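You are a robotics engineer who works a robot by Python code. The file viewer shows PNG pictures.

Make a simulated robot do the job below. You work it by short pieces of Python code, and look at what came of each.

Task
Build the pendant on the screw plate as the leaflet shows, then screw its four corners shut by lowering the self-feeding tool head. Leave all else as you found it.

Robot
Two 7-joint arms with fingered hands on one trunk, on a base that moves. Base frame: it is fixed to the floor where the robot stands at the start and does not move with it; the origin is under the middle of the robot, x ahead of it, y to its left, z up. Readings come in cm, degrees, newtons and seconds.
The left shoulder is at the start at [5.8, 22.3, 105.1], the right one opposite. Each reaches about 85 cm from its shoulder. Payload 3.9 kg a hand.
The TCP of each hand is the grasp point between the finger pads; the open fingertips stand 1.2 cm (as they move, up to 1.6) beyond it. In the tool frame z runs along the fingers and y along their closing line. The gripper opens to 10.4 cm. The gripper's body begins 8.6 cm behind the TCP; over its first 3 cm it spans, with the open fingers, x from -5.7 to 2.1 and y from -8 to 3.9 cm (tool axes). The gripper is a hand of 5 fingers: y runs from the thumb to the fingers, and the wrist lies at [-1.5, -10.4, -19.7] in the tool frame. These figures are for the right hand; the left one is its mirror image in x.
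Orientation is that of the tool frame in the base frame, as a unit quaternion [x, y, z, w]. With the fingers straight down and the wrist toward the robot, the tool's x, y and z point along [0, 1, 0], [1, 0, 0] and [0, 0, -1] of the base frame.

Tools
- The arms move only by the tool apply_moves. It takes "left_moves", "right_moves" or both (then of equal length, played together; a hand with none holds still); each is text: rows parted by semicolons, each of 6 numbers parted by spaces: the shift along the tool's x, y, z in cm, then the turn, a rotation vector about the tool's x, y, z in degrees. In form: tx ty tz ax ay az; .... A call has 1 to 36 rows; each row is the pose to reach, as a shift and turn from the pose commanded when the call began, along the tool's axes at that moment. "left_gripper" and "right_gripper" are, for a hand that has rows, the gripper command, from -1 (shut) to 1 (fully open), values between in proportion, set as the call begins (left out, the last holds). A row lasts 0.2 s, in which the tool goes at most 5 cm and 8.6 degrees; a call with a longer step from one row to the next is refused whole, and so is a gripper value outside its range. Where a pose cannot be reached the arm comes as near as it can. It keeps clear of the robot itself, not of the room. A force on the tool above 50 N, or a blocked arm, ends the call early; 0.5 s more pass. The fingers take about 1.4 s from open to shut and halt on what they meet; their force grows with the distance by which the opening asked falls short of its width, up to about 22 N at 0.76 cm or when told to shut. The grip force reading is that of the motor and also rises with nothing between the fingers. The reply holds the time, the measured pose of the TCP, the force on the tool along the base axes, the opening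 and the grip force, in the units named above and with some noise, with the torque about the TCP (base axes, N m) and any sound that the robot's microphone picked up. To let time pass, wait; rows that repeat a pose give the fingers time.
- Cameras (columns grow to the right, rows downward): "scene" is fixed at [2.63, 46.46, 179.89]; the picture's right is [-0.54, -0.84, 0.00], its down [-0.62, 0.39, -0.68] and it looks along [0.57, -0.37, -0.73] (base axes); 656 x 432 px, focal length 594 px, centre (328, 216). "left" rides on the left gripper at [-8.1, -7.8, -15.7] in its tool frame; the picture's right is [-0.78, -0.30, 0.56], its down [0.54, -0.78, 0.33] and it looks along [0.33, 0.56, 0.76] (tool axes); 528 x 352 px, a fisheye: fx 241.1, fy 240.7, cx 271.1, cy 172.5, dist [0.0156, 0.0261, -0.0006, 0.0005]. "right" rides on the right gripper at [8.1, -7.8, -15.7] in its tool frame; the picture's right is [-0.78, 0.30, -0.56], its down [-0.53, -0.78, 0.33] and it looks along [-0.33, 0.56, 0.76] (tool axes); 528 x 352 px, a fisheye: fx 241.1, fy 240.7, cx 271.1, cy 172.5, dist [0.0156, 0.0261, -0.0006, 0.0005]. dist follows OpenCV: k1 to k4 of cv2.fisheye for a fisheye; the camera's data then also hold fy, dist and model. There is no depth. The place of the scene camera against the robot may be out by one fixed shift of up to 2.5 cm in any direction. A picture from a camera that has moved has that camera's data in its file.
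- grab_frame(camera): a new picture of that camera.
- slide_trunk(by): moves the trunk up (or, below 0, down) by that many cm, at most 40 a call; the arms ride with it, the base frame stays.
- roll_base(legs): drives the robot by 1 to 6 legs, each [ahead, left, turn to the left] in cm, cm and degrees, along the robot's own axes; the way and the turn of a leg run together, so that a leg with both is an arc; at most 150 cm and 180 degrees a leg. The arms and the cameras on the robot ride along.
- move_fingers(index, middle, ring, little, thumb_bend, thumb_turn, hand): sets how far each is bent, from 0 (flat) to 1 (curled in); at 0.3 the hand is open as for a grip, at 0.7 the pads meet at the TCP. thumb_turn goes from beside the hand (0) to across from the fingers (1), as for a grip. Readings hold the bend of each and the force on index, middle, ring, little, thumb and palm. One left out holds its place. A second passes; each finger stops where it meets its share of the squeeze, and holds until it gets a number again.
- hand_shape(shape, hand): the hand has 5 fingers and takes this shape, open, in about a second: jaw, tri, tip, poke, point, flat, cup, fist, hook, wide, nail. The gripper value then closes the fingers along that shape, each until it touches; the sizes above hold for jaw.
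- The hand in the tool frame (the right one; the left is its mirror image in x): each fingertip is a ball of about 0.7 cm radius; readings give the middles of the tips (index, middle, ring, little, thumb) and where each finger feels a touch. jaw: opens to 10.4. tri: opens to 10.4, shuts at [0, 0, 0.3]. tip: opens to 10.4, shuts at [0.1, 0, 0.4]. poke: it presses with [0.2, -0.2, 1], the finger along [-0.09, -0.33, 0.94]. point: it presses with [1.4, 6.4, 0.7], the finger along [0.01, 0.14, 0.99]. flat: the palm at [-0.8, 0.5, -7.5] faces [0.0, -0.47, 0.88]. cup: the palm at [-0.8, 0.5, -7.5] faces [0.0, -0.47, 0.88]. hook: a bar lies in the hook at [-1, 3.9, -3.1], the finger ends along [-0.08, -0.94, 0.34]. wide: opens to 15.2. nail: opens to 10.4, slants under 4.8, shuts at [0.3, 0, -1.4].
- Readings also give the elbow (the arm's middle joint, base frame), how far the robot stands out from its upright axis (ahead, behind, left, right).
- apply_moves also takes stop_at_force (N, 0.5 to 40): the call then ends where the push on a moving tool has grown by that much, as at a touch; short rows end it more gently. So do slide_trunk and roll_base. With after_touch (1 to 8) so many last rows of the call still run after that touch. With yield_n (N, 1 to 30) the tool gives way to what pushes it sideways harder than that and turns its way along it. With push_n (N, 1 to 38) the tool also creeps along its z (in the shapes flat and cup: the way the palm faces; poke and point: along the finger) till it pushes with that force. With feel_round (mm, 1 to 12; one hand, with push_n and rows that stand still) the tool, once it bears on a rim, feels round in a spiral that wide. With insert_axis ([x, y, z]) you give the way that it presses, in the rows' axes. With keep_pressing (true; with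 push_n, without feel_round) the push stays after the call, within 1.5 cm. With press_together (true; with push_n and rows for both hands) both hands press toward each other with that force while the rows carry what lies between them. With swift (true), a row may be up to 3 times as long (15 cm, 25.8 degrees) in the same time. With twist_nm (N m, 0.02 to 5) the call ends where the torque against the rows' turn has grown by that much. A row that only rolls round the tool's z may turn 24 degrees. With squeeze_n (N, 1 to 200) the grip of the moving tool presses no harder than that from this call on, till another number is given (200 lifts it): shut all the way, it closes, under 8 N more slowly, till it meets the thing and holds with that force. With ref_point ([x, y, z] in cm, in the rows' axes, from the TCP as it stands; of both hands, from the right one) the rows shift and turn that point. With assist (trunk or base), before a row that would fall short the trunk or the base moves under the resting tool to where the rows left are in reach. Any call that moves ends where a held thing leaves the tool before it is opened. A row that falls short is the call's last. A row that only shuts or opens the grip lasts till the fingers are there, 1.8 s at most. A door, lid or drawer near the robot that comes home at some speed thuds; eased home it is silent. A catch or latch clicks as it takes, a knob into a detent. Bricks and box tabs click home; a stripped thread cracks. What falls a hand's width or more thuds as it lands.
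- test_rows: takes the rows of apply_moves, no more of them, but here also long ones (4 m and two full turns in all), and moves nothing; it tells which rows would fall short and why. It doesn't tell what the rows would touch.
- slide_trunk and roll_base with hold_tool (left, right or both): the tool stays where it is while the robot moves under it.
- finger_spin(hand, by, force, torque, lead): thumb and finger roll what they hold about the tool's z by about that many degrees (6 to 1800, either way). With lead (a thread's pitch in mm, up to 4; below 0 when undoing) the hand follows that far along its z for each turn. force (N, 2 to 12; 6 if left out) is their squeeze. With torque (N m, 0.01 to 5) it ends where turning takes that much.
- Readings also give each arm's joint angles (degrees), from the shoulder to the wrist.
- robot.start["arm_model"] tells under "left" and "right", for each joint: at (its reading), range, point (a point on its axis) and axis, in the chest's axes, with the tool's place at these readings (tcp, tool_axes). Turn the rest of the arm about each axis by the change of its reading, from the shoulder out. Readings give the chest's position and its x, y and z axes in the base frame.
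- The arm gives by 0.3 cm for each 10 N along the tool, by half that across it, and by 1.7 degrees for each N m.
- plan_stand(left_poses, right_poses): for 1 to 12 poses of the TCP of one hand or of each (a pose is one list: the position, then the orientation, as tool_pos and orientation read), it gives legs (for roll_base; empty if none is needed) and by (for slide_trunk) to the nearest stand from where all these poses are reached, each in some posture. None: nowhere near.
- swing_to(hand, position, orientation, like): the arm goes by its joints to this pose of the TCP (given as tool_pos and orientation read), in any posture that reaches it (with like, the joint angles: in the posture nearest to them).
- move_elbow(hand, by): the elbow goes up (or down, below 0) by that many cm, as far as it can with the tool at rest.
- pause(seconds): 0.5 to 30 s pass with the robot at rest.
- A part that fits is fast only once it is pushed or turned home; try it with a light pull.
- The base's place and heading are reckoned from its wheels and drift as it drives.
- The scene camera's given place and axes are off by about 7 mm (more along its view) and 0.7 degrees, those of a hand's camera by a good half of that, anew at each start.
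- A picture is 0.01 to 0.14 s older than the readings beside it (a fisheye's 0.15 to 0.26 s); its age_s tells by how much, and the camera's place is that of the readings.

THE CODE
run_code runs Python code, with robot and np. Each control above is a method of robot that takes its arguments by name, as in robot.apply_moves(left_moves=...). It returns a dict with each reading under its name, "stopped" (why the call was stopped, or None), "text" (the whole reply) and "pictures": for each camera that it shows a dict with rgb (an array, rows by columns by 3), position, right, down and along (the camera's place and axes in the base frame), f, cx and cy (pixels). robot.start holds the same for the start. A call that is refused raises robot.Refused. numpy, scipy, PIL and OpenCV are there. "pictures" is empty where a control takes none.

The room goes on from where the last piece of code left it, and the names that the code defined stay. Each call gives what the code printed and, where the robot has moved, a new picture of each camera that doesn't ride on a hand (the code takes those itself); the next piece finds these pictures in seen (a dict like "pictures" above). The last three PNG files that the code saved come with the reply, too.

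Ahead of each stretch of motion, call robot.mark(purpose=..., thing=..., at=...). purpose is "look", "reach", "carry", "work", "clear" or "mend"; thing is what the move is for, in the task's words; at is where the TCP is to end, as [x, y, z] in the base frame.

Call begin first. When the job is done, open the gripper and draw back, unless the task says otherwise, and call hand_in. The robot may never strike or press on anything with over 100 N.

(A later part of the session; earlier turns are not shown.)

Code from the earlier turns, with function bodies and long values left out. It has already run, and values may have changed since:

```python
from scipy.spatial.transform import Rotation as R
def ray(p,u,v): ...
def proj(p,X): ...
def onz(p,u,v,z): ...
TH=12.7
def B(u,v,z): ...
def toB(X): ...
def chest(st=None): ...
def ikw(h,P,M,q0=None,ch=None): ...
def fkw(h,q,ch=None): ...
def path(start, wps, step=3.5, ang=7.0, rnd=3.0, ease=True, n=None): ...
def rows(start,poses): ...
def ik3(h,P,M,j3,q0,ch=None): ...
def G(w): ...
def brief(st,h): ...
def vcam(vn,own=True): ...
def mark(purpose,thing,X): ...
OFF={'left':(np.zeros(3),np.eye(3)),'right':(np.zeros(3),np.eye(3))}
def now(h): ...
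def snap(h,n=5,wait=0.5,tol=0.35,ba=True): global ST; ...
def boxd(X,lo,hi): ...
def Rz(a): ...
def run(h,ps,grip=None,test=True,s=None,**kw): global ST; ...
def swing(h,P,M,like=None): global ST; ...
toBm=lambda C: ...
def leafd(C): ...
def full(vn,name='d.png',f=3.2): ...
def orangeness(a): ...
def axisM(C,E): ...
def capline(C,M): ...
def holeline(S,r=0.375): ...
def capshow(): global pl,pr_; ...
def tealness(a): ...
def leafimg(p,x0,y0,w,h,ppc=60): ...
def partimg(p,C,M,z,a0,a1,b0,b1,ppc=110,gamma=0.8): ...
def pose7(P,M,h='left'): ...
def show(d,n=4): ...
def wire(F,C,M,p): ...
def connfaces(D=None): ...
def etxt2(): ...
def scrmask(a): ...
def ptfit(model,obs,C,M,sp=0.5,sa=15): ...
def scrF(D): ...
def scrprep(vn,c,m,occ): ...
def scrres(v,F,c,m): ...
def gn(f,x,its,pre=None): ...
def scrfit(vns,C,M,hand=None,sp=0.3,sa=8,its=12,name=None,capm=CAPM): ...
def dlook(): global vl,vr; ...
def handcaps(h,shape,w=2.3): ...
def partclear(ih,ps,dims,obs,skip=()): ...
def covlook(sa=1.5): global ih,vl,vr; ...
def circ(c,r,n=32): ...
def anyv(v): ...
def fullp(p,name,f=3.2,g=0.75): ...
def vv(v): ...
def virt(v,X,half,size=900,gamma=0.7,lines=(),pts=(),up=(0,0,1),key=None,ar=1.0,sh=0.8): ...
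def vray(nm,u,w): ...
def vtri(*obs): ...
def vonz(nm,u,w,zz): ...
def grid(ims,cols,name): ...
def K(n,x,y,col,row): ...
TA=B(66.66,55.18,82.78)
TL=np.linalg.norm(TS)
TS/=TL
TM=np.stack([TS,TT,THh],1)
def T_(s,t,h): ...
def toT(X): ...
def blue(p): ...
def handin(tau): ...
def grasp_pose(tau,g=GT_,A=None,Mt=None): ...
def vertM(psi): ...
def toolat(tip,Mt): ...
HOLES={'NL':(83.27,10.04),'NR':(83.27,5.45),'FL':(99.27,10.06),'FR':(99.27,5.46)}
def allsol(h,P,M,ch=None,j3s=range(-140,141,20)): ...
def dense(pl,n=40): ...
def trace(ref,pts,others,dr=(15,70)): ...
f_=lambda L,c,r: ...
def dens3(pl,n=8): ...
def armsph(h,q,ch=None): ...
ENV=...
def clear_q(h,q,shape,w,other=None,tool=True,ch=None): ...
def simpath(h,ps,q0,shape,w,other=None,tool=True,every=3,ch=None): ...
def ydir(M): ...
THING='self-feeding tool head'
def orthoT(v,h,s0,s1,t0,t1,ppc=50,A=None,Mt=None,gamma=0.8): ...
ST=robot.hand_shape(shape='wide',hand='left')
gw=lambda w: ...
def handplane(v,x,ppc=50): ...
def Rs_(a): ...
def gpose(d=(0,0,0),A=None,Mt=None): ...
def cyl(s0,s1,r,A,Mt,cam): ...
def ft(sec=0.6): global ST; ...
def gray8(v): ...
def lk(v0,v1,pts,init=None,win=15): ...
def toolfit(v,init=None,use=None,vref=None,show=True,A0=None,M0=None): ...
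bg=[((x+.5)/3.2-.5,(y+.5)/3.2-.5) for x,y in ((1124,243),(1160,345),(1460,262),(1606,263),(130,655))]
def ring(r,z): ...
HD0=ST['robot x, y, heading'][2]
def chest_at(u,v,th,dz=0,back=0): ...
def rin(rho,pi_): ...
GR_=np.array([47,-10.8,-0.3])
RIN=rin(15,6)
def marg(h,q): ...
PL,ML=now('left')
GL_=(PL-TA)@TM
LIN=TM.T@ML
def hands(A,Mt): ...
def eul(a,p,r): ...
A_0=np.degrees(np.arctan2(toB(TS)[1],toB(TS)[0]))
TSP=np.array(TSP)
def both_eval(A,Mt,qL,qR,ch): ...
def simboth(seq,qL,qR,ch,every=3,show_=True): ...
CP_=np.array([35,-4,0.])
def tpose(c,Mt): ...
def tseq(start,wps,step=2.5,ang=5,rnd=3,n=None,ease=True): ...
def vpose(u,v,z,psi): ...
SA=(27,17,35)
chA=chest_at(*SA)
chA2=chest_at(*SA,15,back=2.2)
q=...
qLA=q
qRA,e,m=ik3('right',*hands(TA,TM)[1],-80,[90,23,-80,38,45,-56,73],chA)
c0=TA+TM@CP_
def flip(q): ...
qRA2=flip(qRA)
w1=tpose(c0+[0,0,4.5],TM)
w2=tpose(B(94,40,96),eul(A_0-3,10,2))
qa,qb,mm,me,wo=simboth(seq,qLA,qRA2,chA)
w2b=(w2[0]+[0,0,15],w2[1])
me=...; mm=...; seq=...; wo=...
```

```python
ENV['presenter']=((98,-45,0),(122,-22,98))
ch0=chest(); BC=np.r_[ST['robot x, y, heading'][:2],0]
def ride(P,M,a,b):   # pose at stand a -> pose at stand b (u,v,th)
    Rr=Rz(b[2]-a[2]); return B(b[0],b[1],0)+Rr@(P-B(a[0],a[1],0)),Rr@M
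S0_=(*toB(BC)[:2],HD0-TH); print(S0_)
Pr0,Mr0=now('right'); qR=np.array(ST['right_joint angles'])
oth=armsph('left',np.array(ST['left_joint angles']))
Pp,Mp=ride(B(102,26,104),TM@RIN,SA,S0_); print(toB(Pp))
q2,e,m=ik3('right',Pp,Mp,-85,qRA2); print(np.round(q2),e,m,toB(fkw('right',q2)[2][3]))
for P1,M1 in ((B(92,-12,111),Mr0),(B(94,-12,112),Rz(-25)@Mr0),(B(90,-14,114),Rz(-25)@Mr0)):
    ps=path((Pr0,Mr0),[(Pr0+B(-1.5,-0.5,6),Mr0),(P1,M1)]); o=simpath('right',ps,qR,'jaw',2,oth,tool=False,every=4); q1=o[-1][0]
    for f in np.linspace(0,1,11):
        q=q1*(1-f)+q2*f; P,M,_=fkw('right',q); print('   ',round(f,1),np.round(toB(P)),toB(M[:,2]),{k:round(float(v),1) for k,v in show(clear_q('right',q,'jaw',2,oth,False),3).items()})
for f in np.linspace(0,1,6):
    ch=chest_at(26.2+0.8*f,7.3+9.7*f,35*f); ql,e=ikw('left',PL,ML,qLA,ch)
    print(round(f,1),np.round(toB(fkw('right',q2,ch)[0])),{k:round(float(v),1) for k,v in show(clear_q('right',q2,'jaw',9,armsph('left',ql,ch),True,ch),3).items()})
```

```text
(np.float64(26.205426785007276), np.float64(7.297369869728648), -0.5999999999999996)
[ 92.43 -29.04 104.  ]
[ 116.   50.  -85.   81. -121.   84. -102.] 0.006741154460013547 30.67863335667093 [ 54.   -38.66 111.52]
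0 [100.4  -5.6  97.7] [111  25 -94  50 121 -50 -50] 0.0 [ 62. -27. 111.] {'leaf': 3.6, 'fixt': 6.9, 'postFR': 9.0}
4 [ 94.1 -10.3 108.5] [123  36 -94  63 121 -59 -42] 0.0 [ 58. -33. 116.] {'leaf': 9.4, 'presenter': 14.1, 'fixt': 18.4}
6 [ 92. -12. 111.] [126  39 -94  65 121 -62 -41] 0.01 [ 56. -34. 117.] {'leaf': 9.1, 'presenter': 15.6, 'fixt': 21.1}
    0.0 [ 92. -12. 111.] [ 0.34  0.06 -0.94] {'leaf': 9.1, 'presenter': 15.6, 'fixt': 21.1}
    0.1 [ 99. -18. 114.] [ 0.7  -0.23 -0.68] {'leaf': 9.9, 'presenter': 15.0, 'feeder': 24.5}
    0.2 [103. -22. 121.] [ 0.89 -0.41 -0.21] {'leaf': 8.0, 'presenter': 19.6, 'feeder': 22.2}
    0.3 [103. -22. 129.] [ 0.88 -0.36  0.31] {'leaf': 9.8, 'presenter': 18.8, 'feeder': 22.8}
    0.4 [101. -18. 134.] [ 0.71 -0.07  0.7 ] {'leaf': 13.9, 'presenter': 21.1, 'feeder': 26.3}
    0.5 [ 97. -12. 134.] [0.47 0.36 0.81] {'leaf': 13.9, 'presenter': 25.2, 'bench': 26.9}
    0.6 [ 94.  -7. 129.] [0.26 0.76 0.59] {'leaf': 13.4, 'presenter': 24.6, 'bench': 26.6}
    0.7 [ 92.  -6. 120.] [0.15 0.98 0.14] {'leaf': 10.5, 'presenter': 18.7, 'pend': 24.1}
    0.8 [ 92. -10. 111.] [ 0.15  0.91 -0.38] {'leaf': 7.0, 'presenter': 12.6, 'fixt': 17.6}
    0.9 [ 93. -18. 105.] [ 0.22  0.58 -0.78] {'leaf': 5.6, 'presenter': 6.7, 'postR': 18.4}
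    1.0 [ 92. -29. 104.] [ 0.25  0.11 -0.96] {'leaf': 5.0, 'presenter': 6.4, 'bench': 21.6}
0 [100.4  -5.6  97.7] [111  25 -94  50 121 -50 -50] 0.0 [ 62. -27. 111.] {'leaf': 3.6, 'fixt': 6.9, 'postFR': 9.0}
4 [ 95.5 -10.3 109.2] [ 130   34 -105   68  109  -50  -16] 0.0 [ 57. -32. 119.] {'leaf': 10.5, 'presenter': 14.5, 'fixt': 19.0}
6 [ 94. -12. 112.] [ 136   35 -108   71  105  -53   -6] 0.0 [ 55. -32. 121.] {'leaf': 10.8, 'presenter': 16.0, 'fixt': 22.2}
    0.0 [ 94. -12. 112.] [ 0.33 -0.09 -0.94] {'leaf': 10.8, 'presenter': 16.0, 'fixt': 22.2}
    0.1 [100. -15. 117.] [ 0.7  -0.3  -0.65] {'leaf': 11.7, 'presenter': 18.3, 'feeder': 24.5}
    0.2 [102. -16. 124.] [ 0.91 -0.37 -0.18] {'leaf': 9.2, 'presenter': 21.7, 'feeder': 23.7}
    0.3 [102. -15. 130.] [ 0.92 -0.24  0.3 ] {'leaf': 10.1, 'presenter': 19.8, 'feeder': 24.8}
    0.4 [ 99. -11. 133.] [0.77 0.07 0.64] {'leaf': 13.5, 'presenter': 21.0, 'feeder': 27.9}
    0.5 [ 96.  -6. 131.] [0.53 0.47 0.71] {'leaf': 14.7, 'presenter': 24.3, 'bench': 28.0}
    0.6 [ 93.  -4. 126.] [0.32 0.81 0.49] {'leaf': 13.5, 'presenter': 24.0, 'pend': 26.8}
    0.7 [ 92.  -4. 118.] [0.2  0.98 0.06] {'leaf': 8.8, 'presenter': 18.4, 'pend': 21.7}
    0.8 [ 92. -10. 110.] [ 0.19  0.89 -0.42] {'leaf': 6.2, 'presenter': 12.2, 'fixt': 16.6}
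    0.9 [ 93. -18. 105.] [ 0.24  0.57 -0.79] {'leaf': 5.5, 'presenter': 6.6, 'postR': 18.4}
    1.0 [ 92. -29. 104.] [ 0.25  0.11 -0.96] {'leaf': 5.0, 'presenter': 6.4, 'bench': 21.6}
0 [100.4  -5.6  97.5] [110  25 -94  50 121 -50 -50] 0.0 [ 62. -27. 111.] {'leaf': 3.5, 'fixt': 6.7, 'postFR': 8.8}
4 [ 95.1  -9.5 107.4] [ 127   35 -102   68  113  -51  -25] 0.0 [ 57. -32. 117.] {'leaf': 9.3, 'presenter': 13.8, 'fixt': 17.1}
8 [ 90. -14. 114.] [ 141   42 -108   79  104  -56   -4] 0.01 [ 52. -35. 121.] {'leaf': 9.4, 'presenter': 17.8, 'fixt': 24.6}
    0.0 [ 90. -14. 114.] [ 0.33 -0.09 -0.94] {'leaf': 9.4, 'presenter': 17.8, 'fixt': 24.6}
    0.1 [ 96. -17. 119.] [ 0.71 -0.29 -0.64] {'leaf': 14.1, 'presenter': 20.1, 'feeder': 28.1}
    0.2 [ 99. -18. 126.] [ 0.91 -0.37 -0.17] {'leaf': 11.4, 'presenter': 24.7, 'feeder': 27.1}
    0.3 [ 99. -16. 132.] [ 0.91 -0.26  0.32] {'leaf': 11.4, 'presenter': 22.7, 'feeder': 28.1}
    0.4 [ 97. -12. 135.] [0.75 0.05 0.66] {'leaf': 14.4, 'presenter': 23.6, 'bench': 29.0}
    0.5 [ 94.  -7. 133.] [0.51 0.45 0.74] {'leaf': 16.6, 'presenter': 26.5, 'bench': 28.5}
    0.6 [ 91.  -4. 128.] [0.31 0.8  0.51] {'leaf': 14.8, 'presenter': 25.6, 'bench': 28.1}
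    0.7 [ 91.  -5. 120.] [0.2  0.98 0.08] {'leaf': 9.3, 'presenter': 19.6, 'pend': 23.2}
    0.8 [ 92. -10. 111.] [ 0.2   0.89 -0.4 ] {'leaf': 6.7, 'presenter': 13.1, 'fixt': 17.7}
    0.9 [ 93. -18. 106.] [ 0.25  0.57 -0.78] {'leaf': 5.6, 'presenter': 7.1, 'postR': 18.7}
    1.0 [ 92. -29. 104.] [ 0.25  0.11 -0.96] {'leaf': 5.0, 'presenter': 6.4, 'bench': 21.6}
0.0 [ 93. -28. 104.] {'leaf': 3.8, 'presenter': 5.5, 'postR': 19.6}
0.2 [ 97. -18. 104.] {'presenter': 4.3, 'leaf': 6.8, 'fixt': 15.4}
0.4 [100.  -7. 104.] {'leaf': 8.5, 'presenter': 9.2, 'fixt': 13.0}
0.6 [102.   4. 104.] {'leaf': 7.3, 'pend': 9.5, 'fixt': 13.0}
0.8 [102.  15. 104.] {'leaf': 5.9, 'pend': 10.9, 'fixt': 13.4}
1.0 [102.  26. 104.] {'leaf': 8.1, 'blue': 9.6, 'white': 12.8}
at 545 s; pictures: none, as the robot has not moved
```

```python
Pp,Mp=ride(B(98,23,114),TM@RIN,SA,S0_); print(toB(Pp))
q2,e,m=ik3('right',Pp,Mp,-88,qRA2); print(np.round(q2),e,m,toB(fkw('right',q2)[2][3]))
P1,M1=B(91,-13,115),Rz(-20)@Mr0
ps=path((Pr0,Mr0),[(Pr0+B(-1.5,-0.5,6),Mr0),(P1,M1)]); o=simpath('right',ps,qR,'jaw',6,oth,tool=False,every=4); q1=o[-1][0]
dd=(Pp-P1)/np.linalg.norm(Pp-P1)
for f in np.linspace(0,1,11):
    q=q1*(1-f)+q2*f; P,M,_=fkw('right',q); print('   ',round(f,1),np.round(toB(P)),round(np.linalg.norm(np.cross(P-P1,dd)),1),{k:round(float(v),1) for k,v in show(clear_q('right',q,'jaw',6,oth,False),3).items()})
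mark('reach',THING,Pp)
run('right',ps,s=(Pr0,Mr0),grip=G(8.4),squeeze_n=200)
print(ST['left_finger forces'],ST['left_contact_force'])
```

```text
[ 87.43 -29.15 114.  ]
[ 131.   50.  -88.   81. -112.   93. -106.] 0.007003636627440501 21.753477912442165 [ 51.51 -38.81 116.72]
0 [100.4  -5.6  97.5] [110  25 -94  50 121 -50 -50] 0.0 [ 62. -27. 111.] {'leaf': 3.5, 'fixt': 6.6, 'pend': 7.8}
4 [ 95.6  -9.1 107.8] [ 125   34 -100   65  115  -52  -30] 0.0 [ 58. -32. 117.] {'leaf': 9.0, 'presenter': 13.1, 'fixt': 17.5}
8 [ 91. -13. 115.] [ 138   39 -104   73  109  -58  -13] 0.01 [ 53. -34. 121.] {'leaf': 9.7, 'presenter': 18.8, 'postR': 25.2}
    0.0 [ 91. -13. 115.] 0.0 {'leaf': 9.7, 'presenter': 18.8, 'postR': 25.2}
    0.1 [ 97. -17. 121.] 9.4 {'leaf': 15.6, 'presenter': 21.5, 'feeder': 26.1}
    0.2 [ 99. -18. 130.] 17.7 {'leaf': 14.1, 'feeder': 26.6, 'presenter': 26.6}
    0.3 [ 98. -17. 137.] 23.8 {'leaf': 15.6, 'presenter': 26.2, 'bench': 29.9}
    0.4 [ 94. -12. 142.] 26.6 {'leaf': 19.7, 'presenter': 28.9, 'bench': 29.8}
    0.5 [ 90.  -7. 141.] 25.4 {'leaf': 21.7, 'bench': 29.7, 'tray': 32.3}
    0.6 [ 87.  -4. 135.] 20.6 {'leaf': 21.6, 'bench': 29.7, 'tray': 32.3}
    0.7 [ 86.  -4. 127.] 13.4 {'leaf': 15.8, 'presenter': 27.5, 'pend': 29.2}
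    0.8 [ 87.  -9. 120.] 6.2 {'leaf': 10.8, 'presenter': 20.4, 'fixt': 25.1}
    0.9 [ 88. -18. 115.] 1.4 {'leaf': 8.2, 'presenter': 15.5, 'postR': 25.3}
    1.0 [ 87. -29. 114.] 0.0 {'leaf': 7.7, 'presenter': 17.1, 'postR': 27.6}
right t 547.8 B [ 90.85 -13.28 114.96] yaw 43.3 zax [ 0.34 -0.06 -0.94] F [-0.15 -0.68  0.1 ] T [-0.01  0.02  0.01] w 8.57 gf 0.0 ff [0.1, 0.0, 0.0, 0.1, 0.1, 0.0]
   q [138.2, 40.3, -103.4, 74.2, 108.1, -58.1, -11.8] elbow [ 52.9  -34.61 121.18] tips [0.61, 4.9, 0.4] [-0.02, -4.94, 0.3] stopped: None
[11.2, 6.6, 2.5, 1.9, 19.7, 0.0] [-4.3, 2.4, -10.1]
at 548 s; pictures: scene
```

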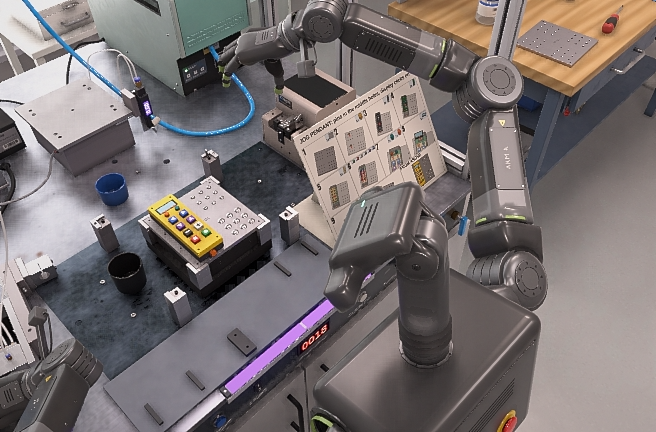

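```python
q1=np.array(ST['right_joint angles']); P1=now('right')[0]
for q2 in ([128,42,-92,76,-118,60,-105],[122,38,-90,72,-120,45,-105],[118,36,-88,72,-120,40,-105]):
    q2=np.array(q2,float); Pp,Mp,_=fkw('right',q2); dd=(Pp-P1)/np.linalg.norm(Pp-P1); print(q2,toB(Pp),'rides to',toB(ride(Pp,Mp,S0_,SA)[0]))
    for f in np.linspace(0,1,9):
        q=q1*(1-f)+q2*f; P,M,_=fkw('right',q); print('   ',round(f,1),np.round(toB(P)),round(np.linalg.norm(np.cross(P-P1,dd)),1),{k:round(float(v),1) for k,v in show(clear_q('right',q,'jaw',8,oth,False),2).items()})
vr=snap('right',n=4,wait=0,ba=False); full(vr,'a.png')
```

```text
[ 128.   42.  -92.   76. -118.   60. -105.] [ 98.1  -19.17 117.89] rides to [100.86  37.33 117.89]
    0.0 [ 91. -13. 115.] 0.3 {'leaf': 9.1, 'presenter': 18.9}
    0.1 [ 98. -19. 122.] 4.0 {'leaf': 14.5, 'presenter': 21.9}
    0.2 [100. -20. 131.] 12.3 {'leaf': 13.4, 'presenter': 25.1}
    0.4 [ 98. -16. 139.] 20.6 {'leaf': 17.1, 'presenter': 26.5}
    0.5 [ 95. -10. 141.] 24.9 {'leaf': 20.1, 'bench': 29.5}
    0.6 [ 93.  -5. 136.] 23.1 {'leaf': 19.6, 'bench': 29.3}
    0.8 [ 93.  -4. 128.] 16.5 {'leaf': 18.6, 'presenter': 26.3}
    0.9 [ 96.  -9. 121.] 8.3 {'leaf': 17.0, 'presenter': 20.5}
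    1.0 [ 98. -19. 118.] 0.0 {'leaf': 14.8, 'presenter': 17.9}
[ 122.   38.  -90.   72. -120.   45. -105.] [101.83 -13.38 117.17] rides to [100.52  44.21 117.17]
    0.0 [ 91. -13. 115.] 0.2 {'leaf': 9.1, 'presenter': 18.9}
    0.1 [ 98. -19. 121.] 7.0 {'leaf': 14.0, 'presenter': 21.0}
    0.2 [101. -21. 130.] 14.2 {'leaf': 12.4, 'presenter': 24.0}
    0.4 [100. -18. 137.] 20.2 {'leaf': 15.6, 'presenter': 24.9}
    0.5 [ 97. -12. 140.] 23.0 {'leaf': 18.2, 'feeder': 28.6}
    0.6 [ 96.  -5. 137.] 21.8 {'leaf': 17.2, 'bench': 28.4}
    0.8 [ 96.  -3. 129.] 16.8 {'leaf': 16.3, 'presenter': 26.4}
    0.9 [ 99.  -6. 122.] 9.2 {'leaf': 15.3, 'presenter': 22.4}
    1.0 [102. -13. 117.] 0.0 {'leaf': 14.4, 'presenter': 18.5}
[ 118.   36.  -88.   72. -120.   40. -105.] [102.35  -9.28 115.24] rides to [ 98.57  47.84 115.24]
    0.0 [ 91. -13. 115.] 0.1 {'leaf': 9.1, 'presenter': 18.9}
    0.1 [ 98. -19. 120.] 9.0 {'leaf': 13.7, 'presenter': 20.5}
    0.2 [101. -20. 128.] 16.6 {'leaf': 11.8, 'presenter': 23.4}
    0.4 [101. -17. 136.] 21.6 {'leaf': 14.6, 'presenter': 23.8}
    0.5 [ 98. -11. 138.] 23.3 {'leaf': 17.0, 'feeder': 27.4}
    0.6 [ 96.  -5. 136.] 21.4 {'leaf': 15.7, 'bench': 27.9}
    0.8 [ 96.  -1. 129.] 16.4 {'leaf': 14.5, 'presenter': 26.1}
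    0.9 [ 99.  -3. 120.] 9.0 {'leaf': 13.2, 'presenter': 21.9}
    1.0 [102.  -9. 115.] 0.0 {'leaf': 11.9, 'presenter': 17.9}
R229 landmarks 6 TCP [ 90.91 -13.31 115.05] yaw 43.35 zax [0.3397, -0.0626] VD None F [-0.15 -0.68  0.1 ] w 8.57
at 548 s; pictures: a.png
```

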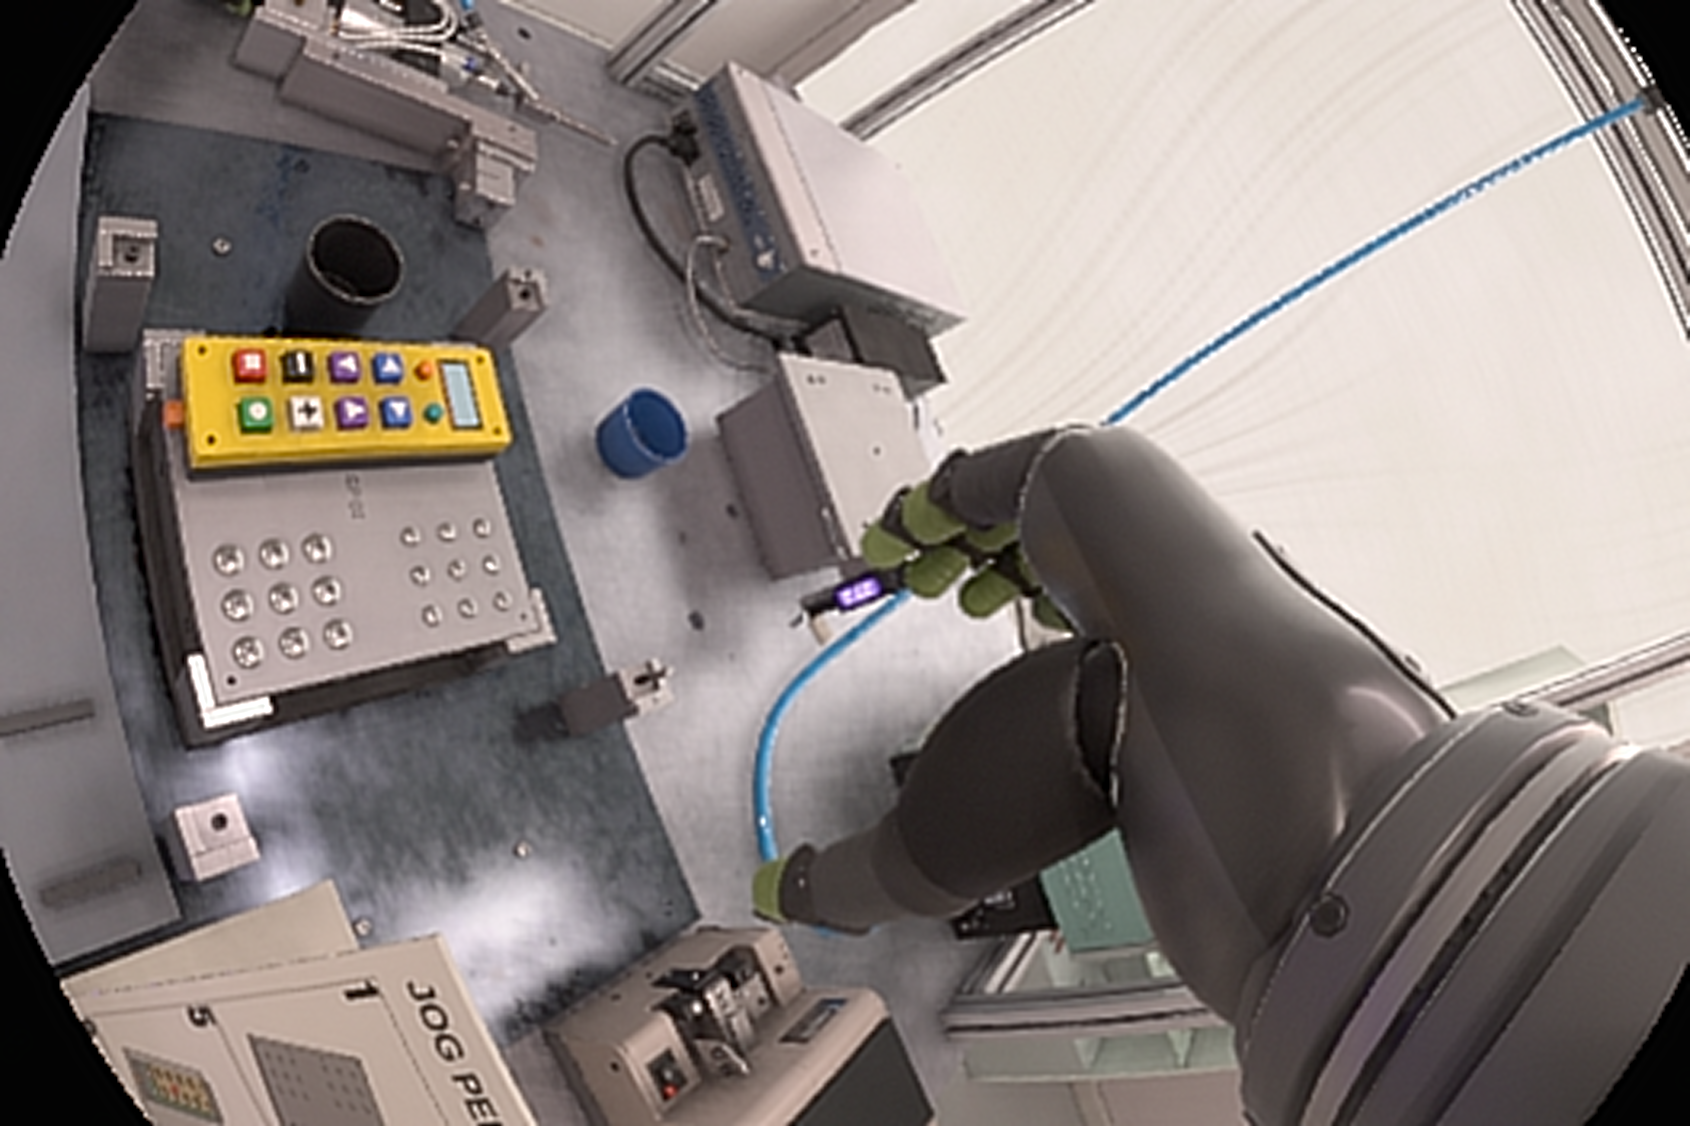

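```python
p=vcam(vr); d=ray(p,1650/3.2,100/3.2); O=p['position']
for u in (150,165,180): k_=(u-toB(O)[0])/toB(d)[0]; print(toB(O+k_*d))
rng=np.random.default_rng(0); best=[]
for it in range(2500):
    q2=np.array([rng.uniform(115,150),rng.uniform(35,65),rng.uniform(-125,-80),rng.uniform(55,90),rng.uniform(-130,-70),rng.uniform(35,85),rng.uniform(-120,-80)])
    Pp,Mp,_=fkw('right',q2); pr=toB(ride(Pp,Mp,S0_,SA)[0])
    if not(15<pr[1]<30 and 92<pr[0]<108 and 112<pr[2]<128): continue
    dev=0
    for f in (0.2,0.35,0.5,0.65,0.8):
        P=fkw('right',q1*(1-f)+q2*f)[0]; t=np.clip((P-P1)@(Pp-P1)/np.sum((Pp-P1)**2),0,1); dev=max(dev,np.linalg.norm(P-P1-t*(Pp-P1)))
    best.append((dev+0.25*(pr[2]-112),dev,q2,pr))
best.sort(key=lambda a:a[0])
for b in best[:6]: print(round(b[1],1),np.round(b[2]),b[3])
```

```text
[150.     5.78 175.53]
[165.     9.19 185.35]
[180.    12.6  195.18]
16.0 [ 129.   62.  -88.   81.  -87.   35. -103.] [ 99.48  28.4  127.27]
16.4 [ 127.   63.  -86.   86.  -89.   36. -103.] [ 97.25  29.8  125.52]
18.7 [ 147.   57. -119.   79.  -79.   36.  -94.] [101.11  29.1  121.39]
18.1 [ 137.   64.  -96.   89. -102.   43.  -87.] [ 98.05  28.05 124.62]
17.6 [ 142.   61. -105.   71.  -82.   36. -104.] [105.11  23.47 127.29]
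20.4 [124.  64. -93.  80. -71.  44. -84.] [100.17  28.49 116.07]
at 548 s; pictures: none, as the robot has not moved
```

```python
ENV['wallR']=((60,-60,0),(110,-53.5,200))
q2=np.array([130,62,-92,82,-86,39,-100.]); Pp,Mp,_=fkw('right',q2); print(toB(Pp),toB(ride(Pp,Mp,S0_,SA)[0]))
for f in np.linspace(0,1,9):
    q=q1*(1-f)+q2*f; P,M,_=fkw('right',q); print('   ',round(f,1),np.round(toB(P)),{k:round(float(v),1) for k,v in show(clear_q('right',q,'jaw',8,oth,False),2).items()})
mark('reach',THING,Pp)
try:
    swing('right',Pp,Mp,like=q2); print(etxt2())
except robot.Refused as e: print('refused',e)
print(ST['left_finger forces'],ST['left_contact_force'],ST['chest position'])
```

```text
[ 92.22 -24.67 123.04] [ 99.28  29.44 123.04]
    0.0 [ 91. -13. 115.] {'leaf': 9.1, 'wallR': 13.9}
    0.1 [ 97. -20. 120.] {'wallR': 13.0, 'leaf': 15.0}
    0.2 [ 99. -25. 128.] {'wallR': 12.2, 'leaf': 13.1}
    0.4 [ 98. -26. 136.] {'wallR': 11.5, 'leaf': 14.3}
    0.5 [ 95. -25. 141.] {'wallR': 11.0, 'leaf': 18.6}
    0.6 [ 92. -21. 141.] {'wallR': 10.6, 'leaf': 20.2}
    0.8 [ 91. -18. 137.] {'wallR': 9.9, 'leaf': 20.1}
    0.9 [ 91. -19. 130.] {'wallR': 9.3, 'leaf': 18.4}
    1.0 [ 92. -25. 123.] {'wallR': 8.7, 'leaf': 15.9}
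right t 552.3 B [ 92.35 -24.69 123.03] yaw -32.6 zax [ 0.53  0.77 -0.34] F [0.23 0.56 0.7 ] T [-0.02  0.02  0.04] w 8.57 gf 0.1 ff [0.0, 0.0, 0.1, 0.0, 0.1, 0.1]
   q [156.8, 56.5, -132.9, 81.9, -60.5, 24.2, -109.5] elbow [ 43.87 -41.64 120.36] tips [0.61, 4.9, 0.4] [-0.02, -4.94, 0.3] stopped: None
[]
None
[11.5, 6.5, 2.0, 1.7, 20.1, 0.0] [-4.4, 0.9, -9.6] [26.33, 13.61, 105.52]
at 552 s; pictures: scene
```

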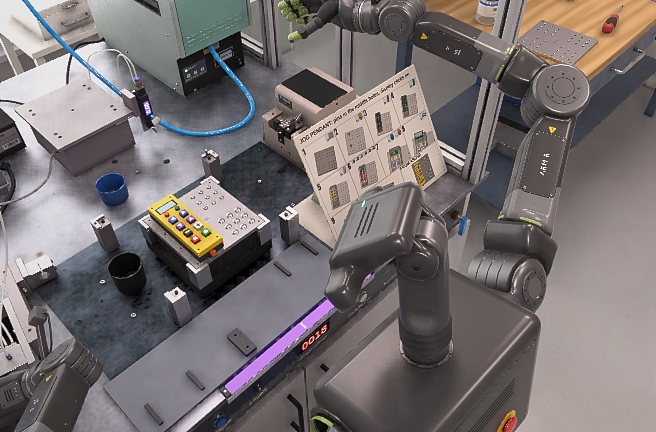

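```python
def stand(): x,y,h=ST['robot x, y, heading']; b=toB(np.array([x,y,0])); return (float(b[0]),float(b[1]),h-TH)
def leg_to(tg):
    a=stand(); th=tg[2]-a[2]; d=np.array([tg[0]-a[0],tg[1]-a[1],0]); v=Rz(-(a[2]+th/2))@d/np.sinc(np.radians(th)/2/np.pi); return [round(float(v[0]),2),round(float(v[1]),2),round(float(th),2)]
SA=(26.6,17,35); lg=leg_to(SA); print(stand(),lg)
qr=np.array(ST['right_joint angles'])
for f in np.linspace(0,1,6):
    ch=chest_at(26.2+0.4*f,7.3+9.7*f,35*f); ql,e=ikw('left',PL,ML,qLA,ch)
    print(round(f,1),np.round(toB(fkw('right',qr,ch)[0])),{k:round(float(v),1) for k,v in show(clear_q('right',qr,'jaw',9,armsph('left',ql,ch),True,ch),3).items()})
Pe=ride(*now('right'),stand(),SA)[0]; mark('reach',THING,Pe)
ST=robot.roll_base(legs=[lg],hold_tool='left'); brief(ST,'left'); brief(ST,'right'); print(etxt2(),stand())
```

```text
(26.21518213044673, 7.29517140768512, -0.5999999999999996) [3.29, 9.31, 35.6]
0.0 [ 92. -24. 123.] {'wallR': 10.3, 'leaf': 16.2, 'presenter': 21.0}
0.2 [ 96. -14. 123.] {'wallR': 13.4, 'leaf': 16.8, 'presenter': 21.5}
0.4 [ 98.  -3. 123.] {'wallR': 16.3, 'leaf': 17.3, 'presenter': 24.6}
0.6 [ 99.   8. 123.] {'leaf': 16.0, 'wallR': 21.8, 'bench': 25.7}
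0.8 [100.  18. 123.] {'leaf': 15.2, 'blue': 21.6, 'bench': 24.6}
1.0 [ 99.  29. 123.] {'blue': 10.8, 'leaf': 14.6, 'white': 23.7}
left t 557.8 B [89.06 50.9  82.19] yaw 80.0 zax [ 0.57  0.07 -0.82] F [-0.69  5.59 -3.9 ] T [-0.02 -0.07 -0.15] w 2.69 gf 22.0 ff [13.0, 6.5, 2.6, 3.1, 19.4, 0.1]
   q [100.2, -6.1, -110.1, 60.6, 39.6, -71.8, 138.8] elbow [ 48.47  52.42 104.72] tips [-0.58, 2.38, 0.44] [0.16, -2.02, 0.17] stopped: None
right t 557.8 B [ 99.05  28.5  123.03] yaw 2.6 zax [-0.01  0.94 -0.34] F [-0.09  0.53  0.2 ] T [ 0.02 -0.   -0.01] w 8.57 gf 0.0 ff [0.0, 0.0, 0.1, 0.1, 0.0, 0.0]
   q [157.4, 56.5, -133.2, 82.2, -60.8, 24.3, -108.9] elbow [ 69.26 -13.11 120.36] tips [0.61, 4.9, 0.4] [-0.02, -4.94, 0.3] stopped: None
[]
None (26.64146635802935, 17.10136749777603, 34.900000000000006)
at 558 s; pictures: scene
```

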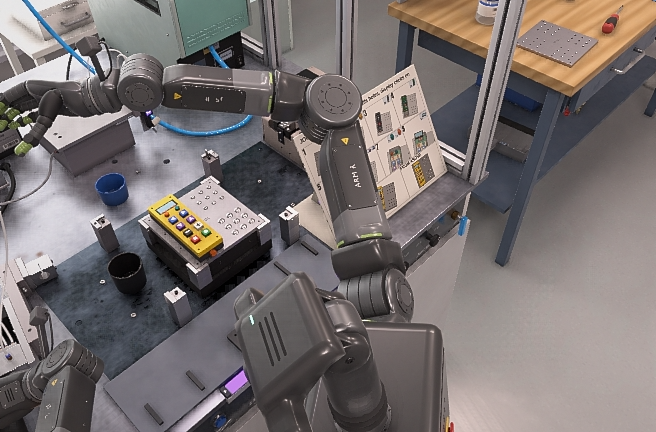

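```python
vl=snap('left',n=6,ba=False); vr=snap('right',n=6,wait=0,ba=False)
A,Mt=toolfit(vl)
print([np.round((A+Mt@np.array(q)-T_(*q))@TM,2) for q in ((0,0,0),(24,0,0),(50,-8,0),(62.6,0,0))])
b1,_=lk('L226',vl,bg)
for a,b in zip(bg,b1):
    X=onz(vcam('L226'),*a,83); print(toB(X),np.round(proj(vcam(vl),X)-b,1),toB(onz(vcam(vl),*b,83)-X))
full(vl,'a.png'); full(vr,'b.png')
print(OFF)
```

```text
L230 landmarks 0 TCP [89.07 50.92 82.23] yaw 79.97 zax [0.5669, 0.0705] VD None F [-2.42  3.83 -3.3 ] w 2.69
R231 landmarks 0 TCP [ 99.11  28.19 123.02] yaw 2.64 zax [-0.0117, 0.9409] VD None F [ 0.7  -0.06 -0.8 ] w 8.57
res [0.  0.4 0.1 0.2 0.1 0.  0.  0.1 0.1 0.1 0.2 0.1] shift [-0.08  0.   -0.07] rot [-0.04  0.16  0.13]
[array([ 0.25, -0.6 , -0.03]), array([ 0.25, -0.6 , -0.01]), array([ 0.25, -0.6 , -0.02]), array([ 0.25, -0.6 ,  0.01])]
[111.29  68.23  83.  ] [-3.6 -0.7] [ 0.34 -0.52  0.  ]
[105.28  59.44  83.  ] [-4.3 -1.7] [ 0.18 -0.62  0.  ]
[129.07  58.23  83.  ] [-3.8 -1. ] [ 0.45 -0.61  0.  ]
[143.4   53.56  83.  ] [-3.2 -1.3] [ 0.24 -0.72  0.  ]
[63.24 65.44 83.  ] [-0.5 -1.7] [ 0.22 -0.43  0.  ]
{'left': (array([0., 0., 0.]), array([[ 1.,  0., -0.],
       [ 0.,  1., -0.],
       [-0., -0.,  1.]])), 'right': (array([ 0.02, -0.01, -0.02]), array([[ 1.,  0., -0.],
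       [-0.,  1.,  0.],
       [ 0., -0.,  1.]]))}
at 558 s; pictures: scene, a.png, b.png
```

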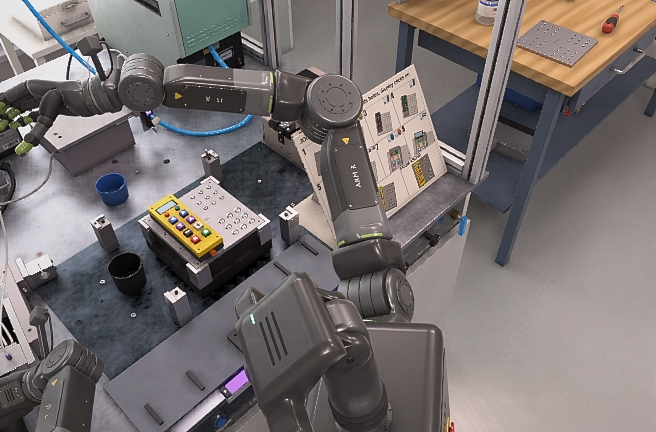

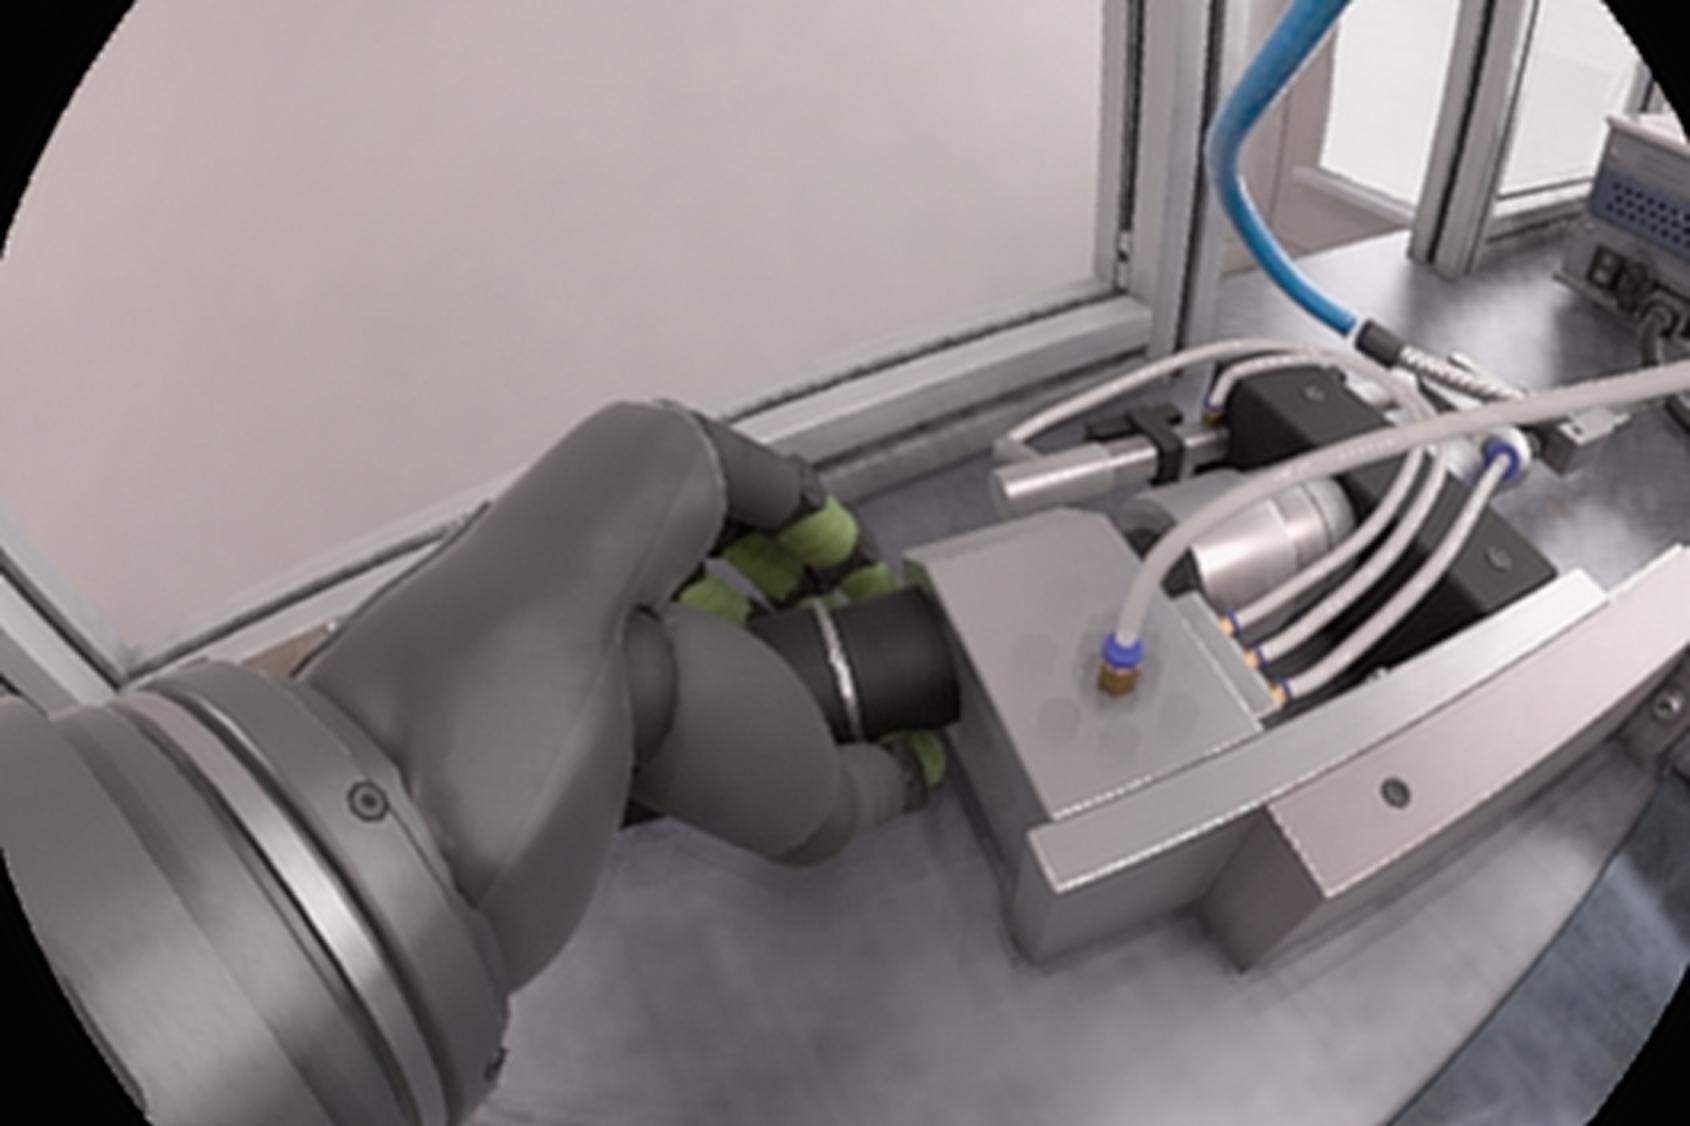

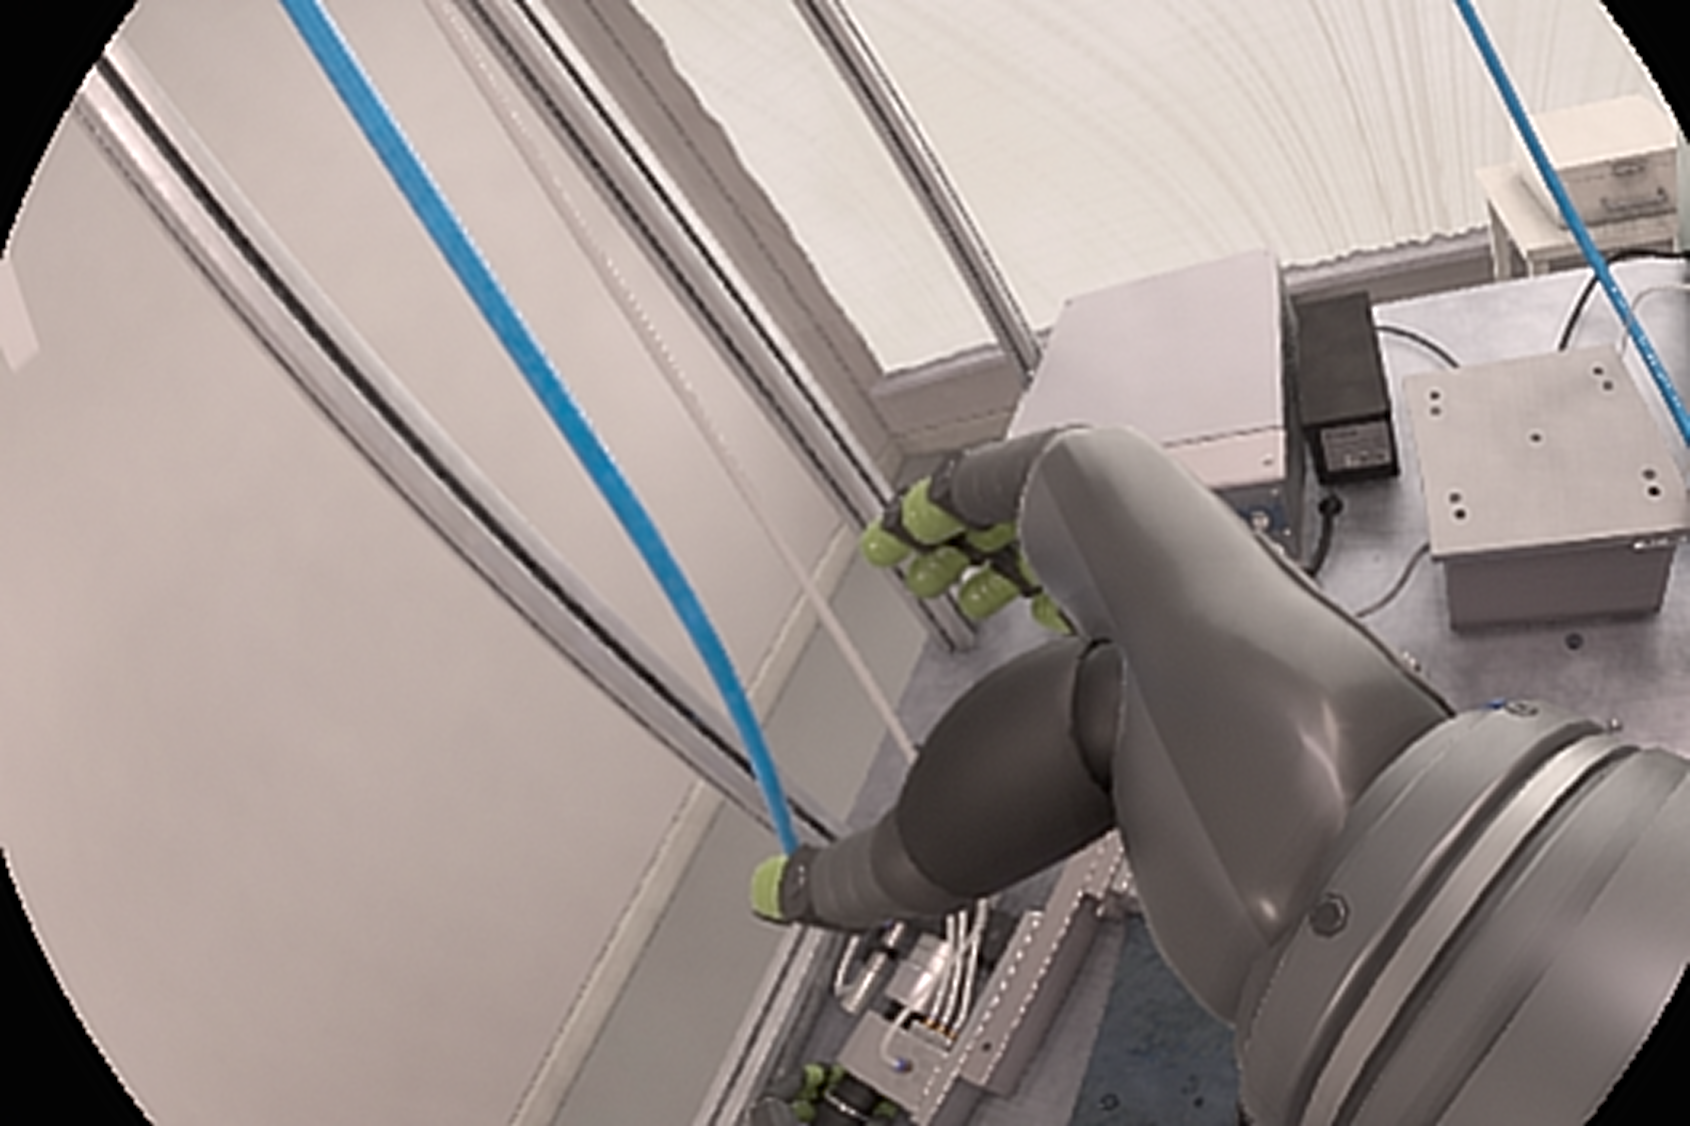

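```python
OFF['right']=(np.zeros(3),np.eye(3)); OFF['left']=(np.zeros(3),np.eye(3))
TA1,TM1=A.copy(),Mt.copy(); DRA=TA1-TA
def rpose(d=(0,0,0)): return TA1+TM1@(GR_+d),TM1@RIN
s=now('right'); oth=armsph('left',np.array(ST['left_joint angles']))
ps=path(s,[(B(106,26,102),rpose()[1]),rpose([0,-2.5,7.5])],step=3.5,ang=7,rnd=4); print(len(ps))
o=simpath('right',ps+[rpose([0,0,3]),rpose()],ST['right_joint angles'],'jaw',8.5,oth,every=2)
print(robot.test_rows(right_moves=rows(s,ps+[rpose([0,0,3]),rpose()]))['text'])
CH_now=chest(); BC=np.r_[ST['robot x, y, heading'][:2],0]; HD0=ST['robot x, y, heading'][2]
chA=chest(); chA2=chest_at(*stand(),15,back=2.2); chB=chest_at(27,10,0,15,back=2.2)
def fullsim(qL,qR,every=6):
    seq=tseq((TA1,TM1),[w1,w2]); qa,qb,mm,me,wo=simboth(seq,qL,qR,chA,every); print(mm,me)
    wv=vpose(80,37,97,245); wm=tpose(B(86,34,118),eul(-38,48,30))
    seq=tseq(w2b,[wm,wv],ang=5.5,rnd=10); qa,qb,mm,me,wo=simboth(seq,qa,qb,chA2,every); print(mm,me,{k:round(float(v),1) for k,v in show(wo,4).items()})
    seq=tseq(vpose(81.9,-4,97,210),[vpose(*HOLES['NR'],94,205),vpose(*HOLES['NL'],94,205),vpose(*HOLES['FL'],94,205),vpose(*HOLES['FR'],94,205)],rnd=0.1)
    _,_,mm,me,wo=simboth(seq,qa,qb,chB,every); print(mm,me,{k:round(float(v),1) for k,v in show(wo,4).items()})
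fullsim(np.array(ST['left_joint angles']),o[-1][0])
```

```text
15
0 [ 99.5  28.1 122. ] [ 157   55 -135   82  -62   25 -109] 0.0 [ 69. -13. 121.] {'blue': 11.6, 'leaf': 14.6, 'white': 23.2}
2 [101.   27.6 117.2] [ 158   50 -141   80  -67   30 -106] 0.0 [ 69. -11. 122.] {'blue': 11.7, 'leaf': 16.3, 'white': 20.8}
4 [102.6  27.1 112.5] [ 156   46 -144   79  -74   36 -103] 0.0 [ 70.  -9. 123.] {'blue': 13.5, 'leaf': 17.4, 'white': 17.5}
6 [104.1  26.6 107.7] [ 151   41 -144   76  -80   43 -101] 0.0 [ 71.  -6. 123.] {'blue': 13.5, 'white': 14.0, 'postFL': 16.1}
8 [105.7  26.3 103. ] [ 144   36 -144   71  -85   50 -100] 0.0 [ 72.  -2. 123.] {'blue': 8.0, 'white': 11.4, 'postFL': 12.1}
10 [107.7  28.5  97.9] [ 136   30 -144   64  -86   48  -98] 0.01 [ 74.   3. 120.] {'blue': 4.7, 'postFL': 8.1, 'white': 8.4}
12 [109.8  31.8  92.7] [ 126   25 -143   54  -85   44  -99] 0.02 [ 75.   7. 116.] {'blue': 3.0, 'white': 5.8, 'cam': 6.4}
14 [110.9  33.5  89.9] [ 120   22 -141   46  -84   43 -101] 0.01 [ 75.   9. 114.] {'blue': 2.6, 'cam': 3.6, 'bar': 5.0}
16 [111.3  36.   82.4] [ 108   16 -141   35  -83   39 -100] 0.01 [ 75.  13. 108.] {'white': -0.5, 'cam': -0.0, 'bench': 0.3}
every row is in reach
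right fingertips at the last pose, as now bent (base frame): [[105.2, 60.8, 82.8], [105.4, 59.2, 82.3], [105.6, 57.4, 82.3], [105.6, 55.6, 83.3], [95.4, 59.7, 81.7]]
0 tip [128  44  84] L [ 101   -5 -109   61   40  -72  138] 0.0 R [ 109   16 -141   35  -83   40 -101] 0.0 {'Tbench': 0.7, 'Tpsu': 2.4, 'TwallL': 5.0}
6 tip [123  39  91] L [ 116   -1 -102   75   54  -86  127] 0.0 R [ 129   28 -142   62  -82   49  -94] 0.0 {'Tcup': 5.8, 'TpostFL': 6.2, 'TwallL': 7.5}
8 tip [121  38  91] L [ 119   -1 -100   77   56  -89  124] 0.0 R [ 133   30 -142   66  -81   51  -94] 0.0 {'Tcup': 5.8, 'TpostFL': 6.7, 'LT': 7.1}
5.427750550532721 0.014334799617604798
0 tip [121  37 106] L [ 119   -3 -101   71   56  -86  119] 0.0 R [ 130   29 -140   61  -78   51  -95] 0.0 {'LT': 7.5, 'LR': 7.7, 'TwallL': 7.8}
6 tip [112  28 102] L [ 129   -4 -101   70   59  -82   86] 0.0 R [ 143   45 -145   93  -84   47  -54] 0.0 {'TwallL': 5.9, 'LR': 7.7, 'LT': 9.0}
12 tip [101  25  98] L [137  -6 -99  67  63 -74  52] 0.0 R [ 148   52 -144  118 -100   43   -2] 0.0 {'LR': 7.7, 'TwallL': 9.6, 'LT': 11.6}
18 tip [88 31 96] L [141  -4 -96  67  71 -64  16] 0.0 R [ 140   40 -128  130 -119   52   64] 0.0 {'LR': 7.5, 'LT': 11.6, 'Tcup': 12.4}
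23 tip [80 37 97] L [142  -1 -92  69  78 -62  -8] 0.0 R [ 136   25 -116  126 -120   63   97] 0.0 {'LR': 4.7, 'LT': 11.6, 'RT': 12.6}
2.008823438435769 0.01970601195006343 {'LR': 4.7, 'TwallL': 5.7, 'LT': 7.2, 'Tcup': 10.9}
0 tip [82 -3 97] L [142   1 -92  73  78 -62  -8] 0.0 R [ 135   22 -115  125 -120   64   99] 0.0 {'LR': 4.4, 'Tfixt': 7.2, 'Tpend': 8.3}
6 tip [84 10 94] L [137  25 -92  91  79 -55 -17] 0.0 R [ 127   -4 -112   99 -116   68  102] 0.0 {'Tpend': 1.1, 'LR': 4.0, 'Tfixt': 4.5}
12 tip [99 10 94] L [127   9 -89  49  90 -49 -50] 0.0 R [ 118   -7 -114   65 -110   55   75] 0.0 {'Tpend': 1.1, 'Tfixt': 4.5, 'LR': 6.8}
15 tip [99  5 94] L [127   0 -89  39  90 -49 -51] 0.0 R [ 119    0 -115   73 -112   54   76] 0.0 {'Tpend': 1.1, 'Tfixt': 4.5, 'LR': 6.7}
16.00970163224614 0.01931951395174935 {'Tpend': 1.1, 'LR': 3.6, 'Tfixt': 4.5, 'TpostL': 8.0}
at 558 s; pictures: scene
```

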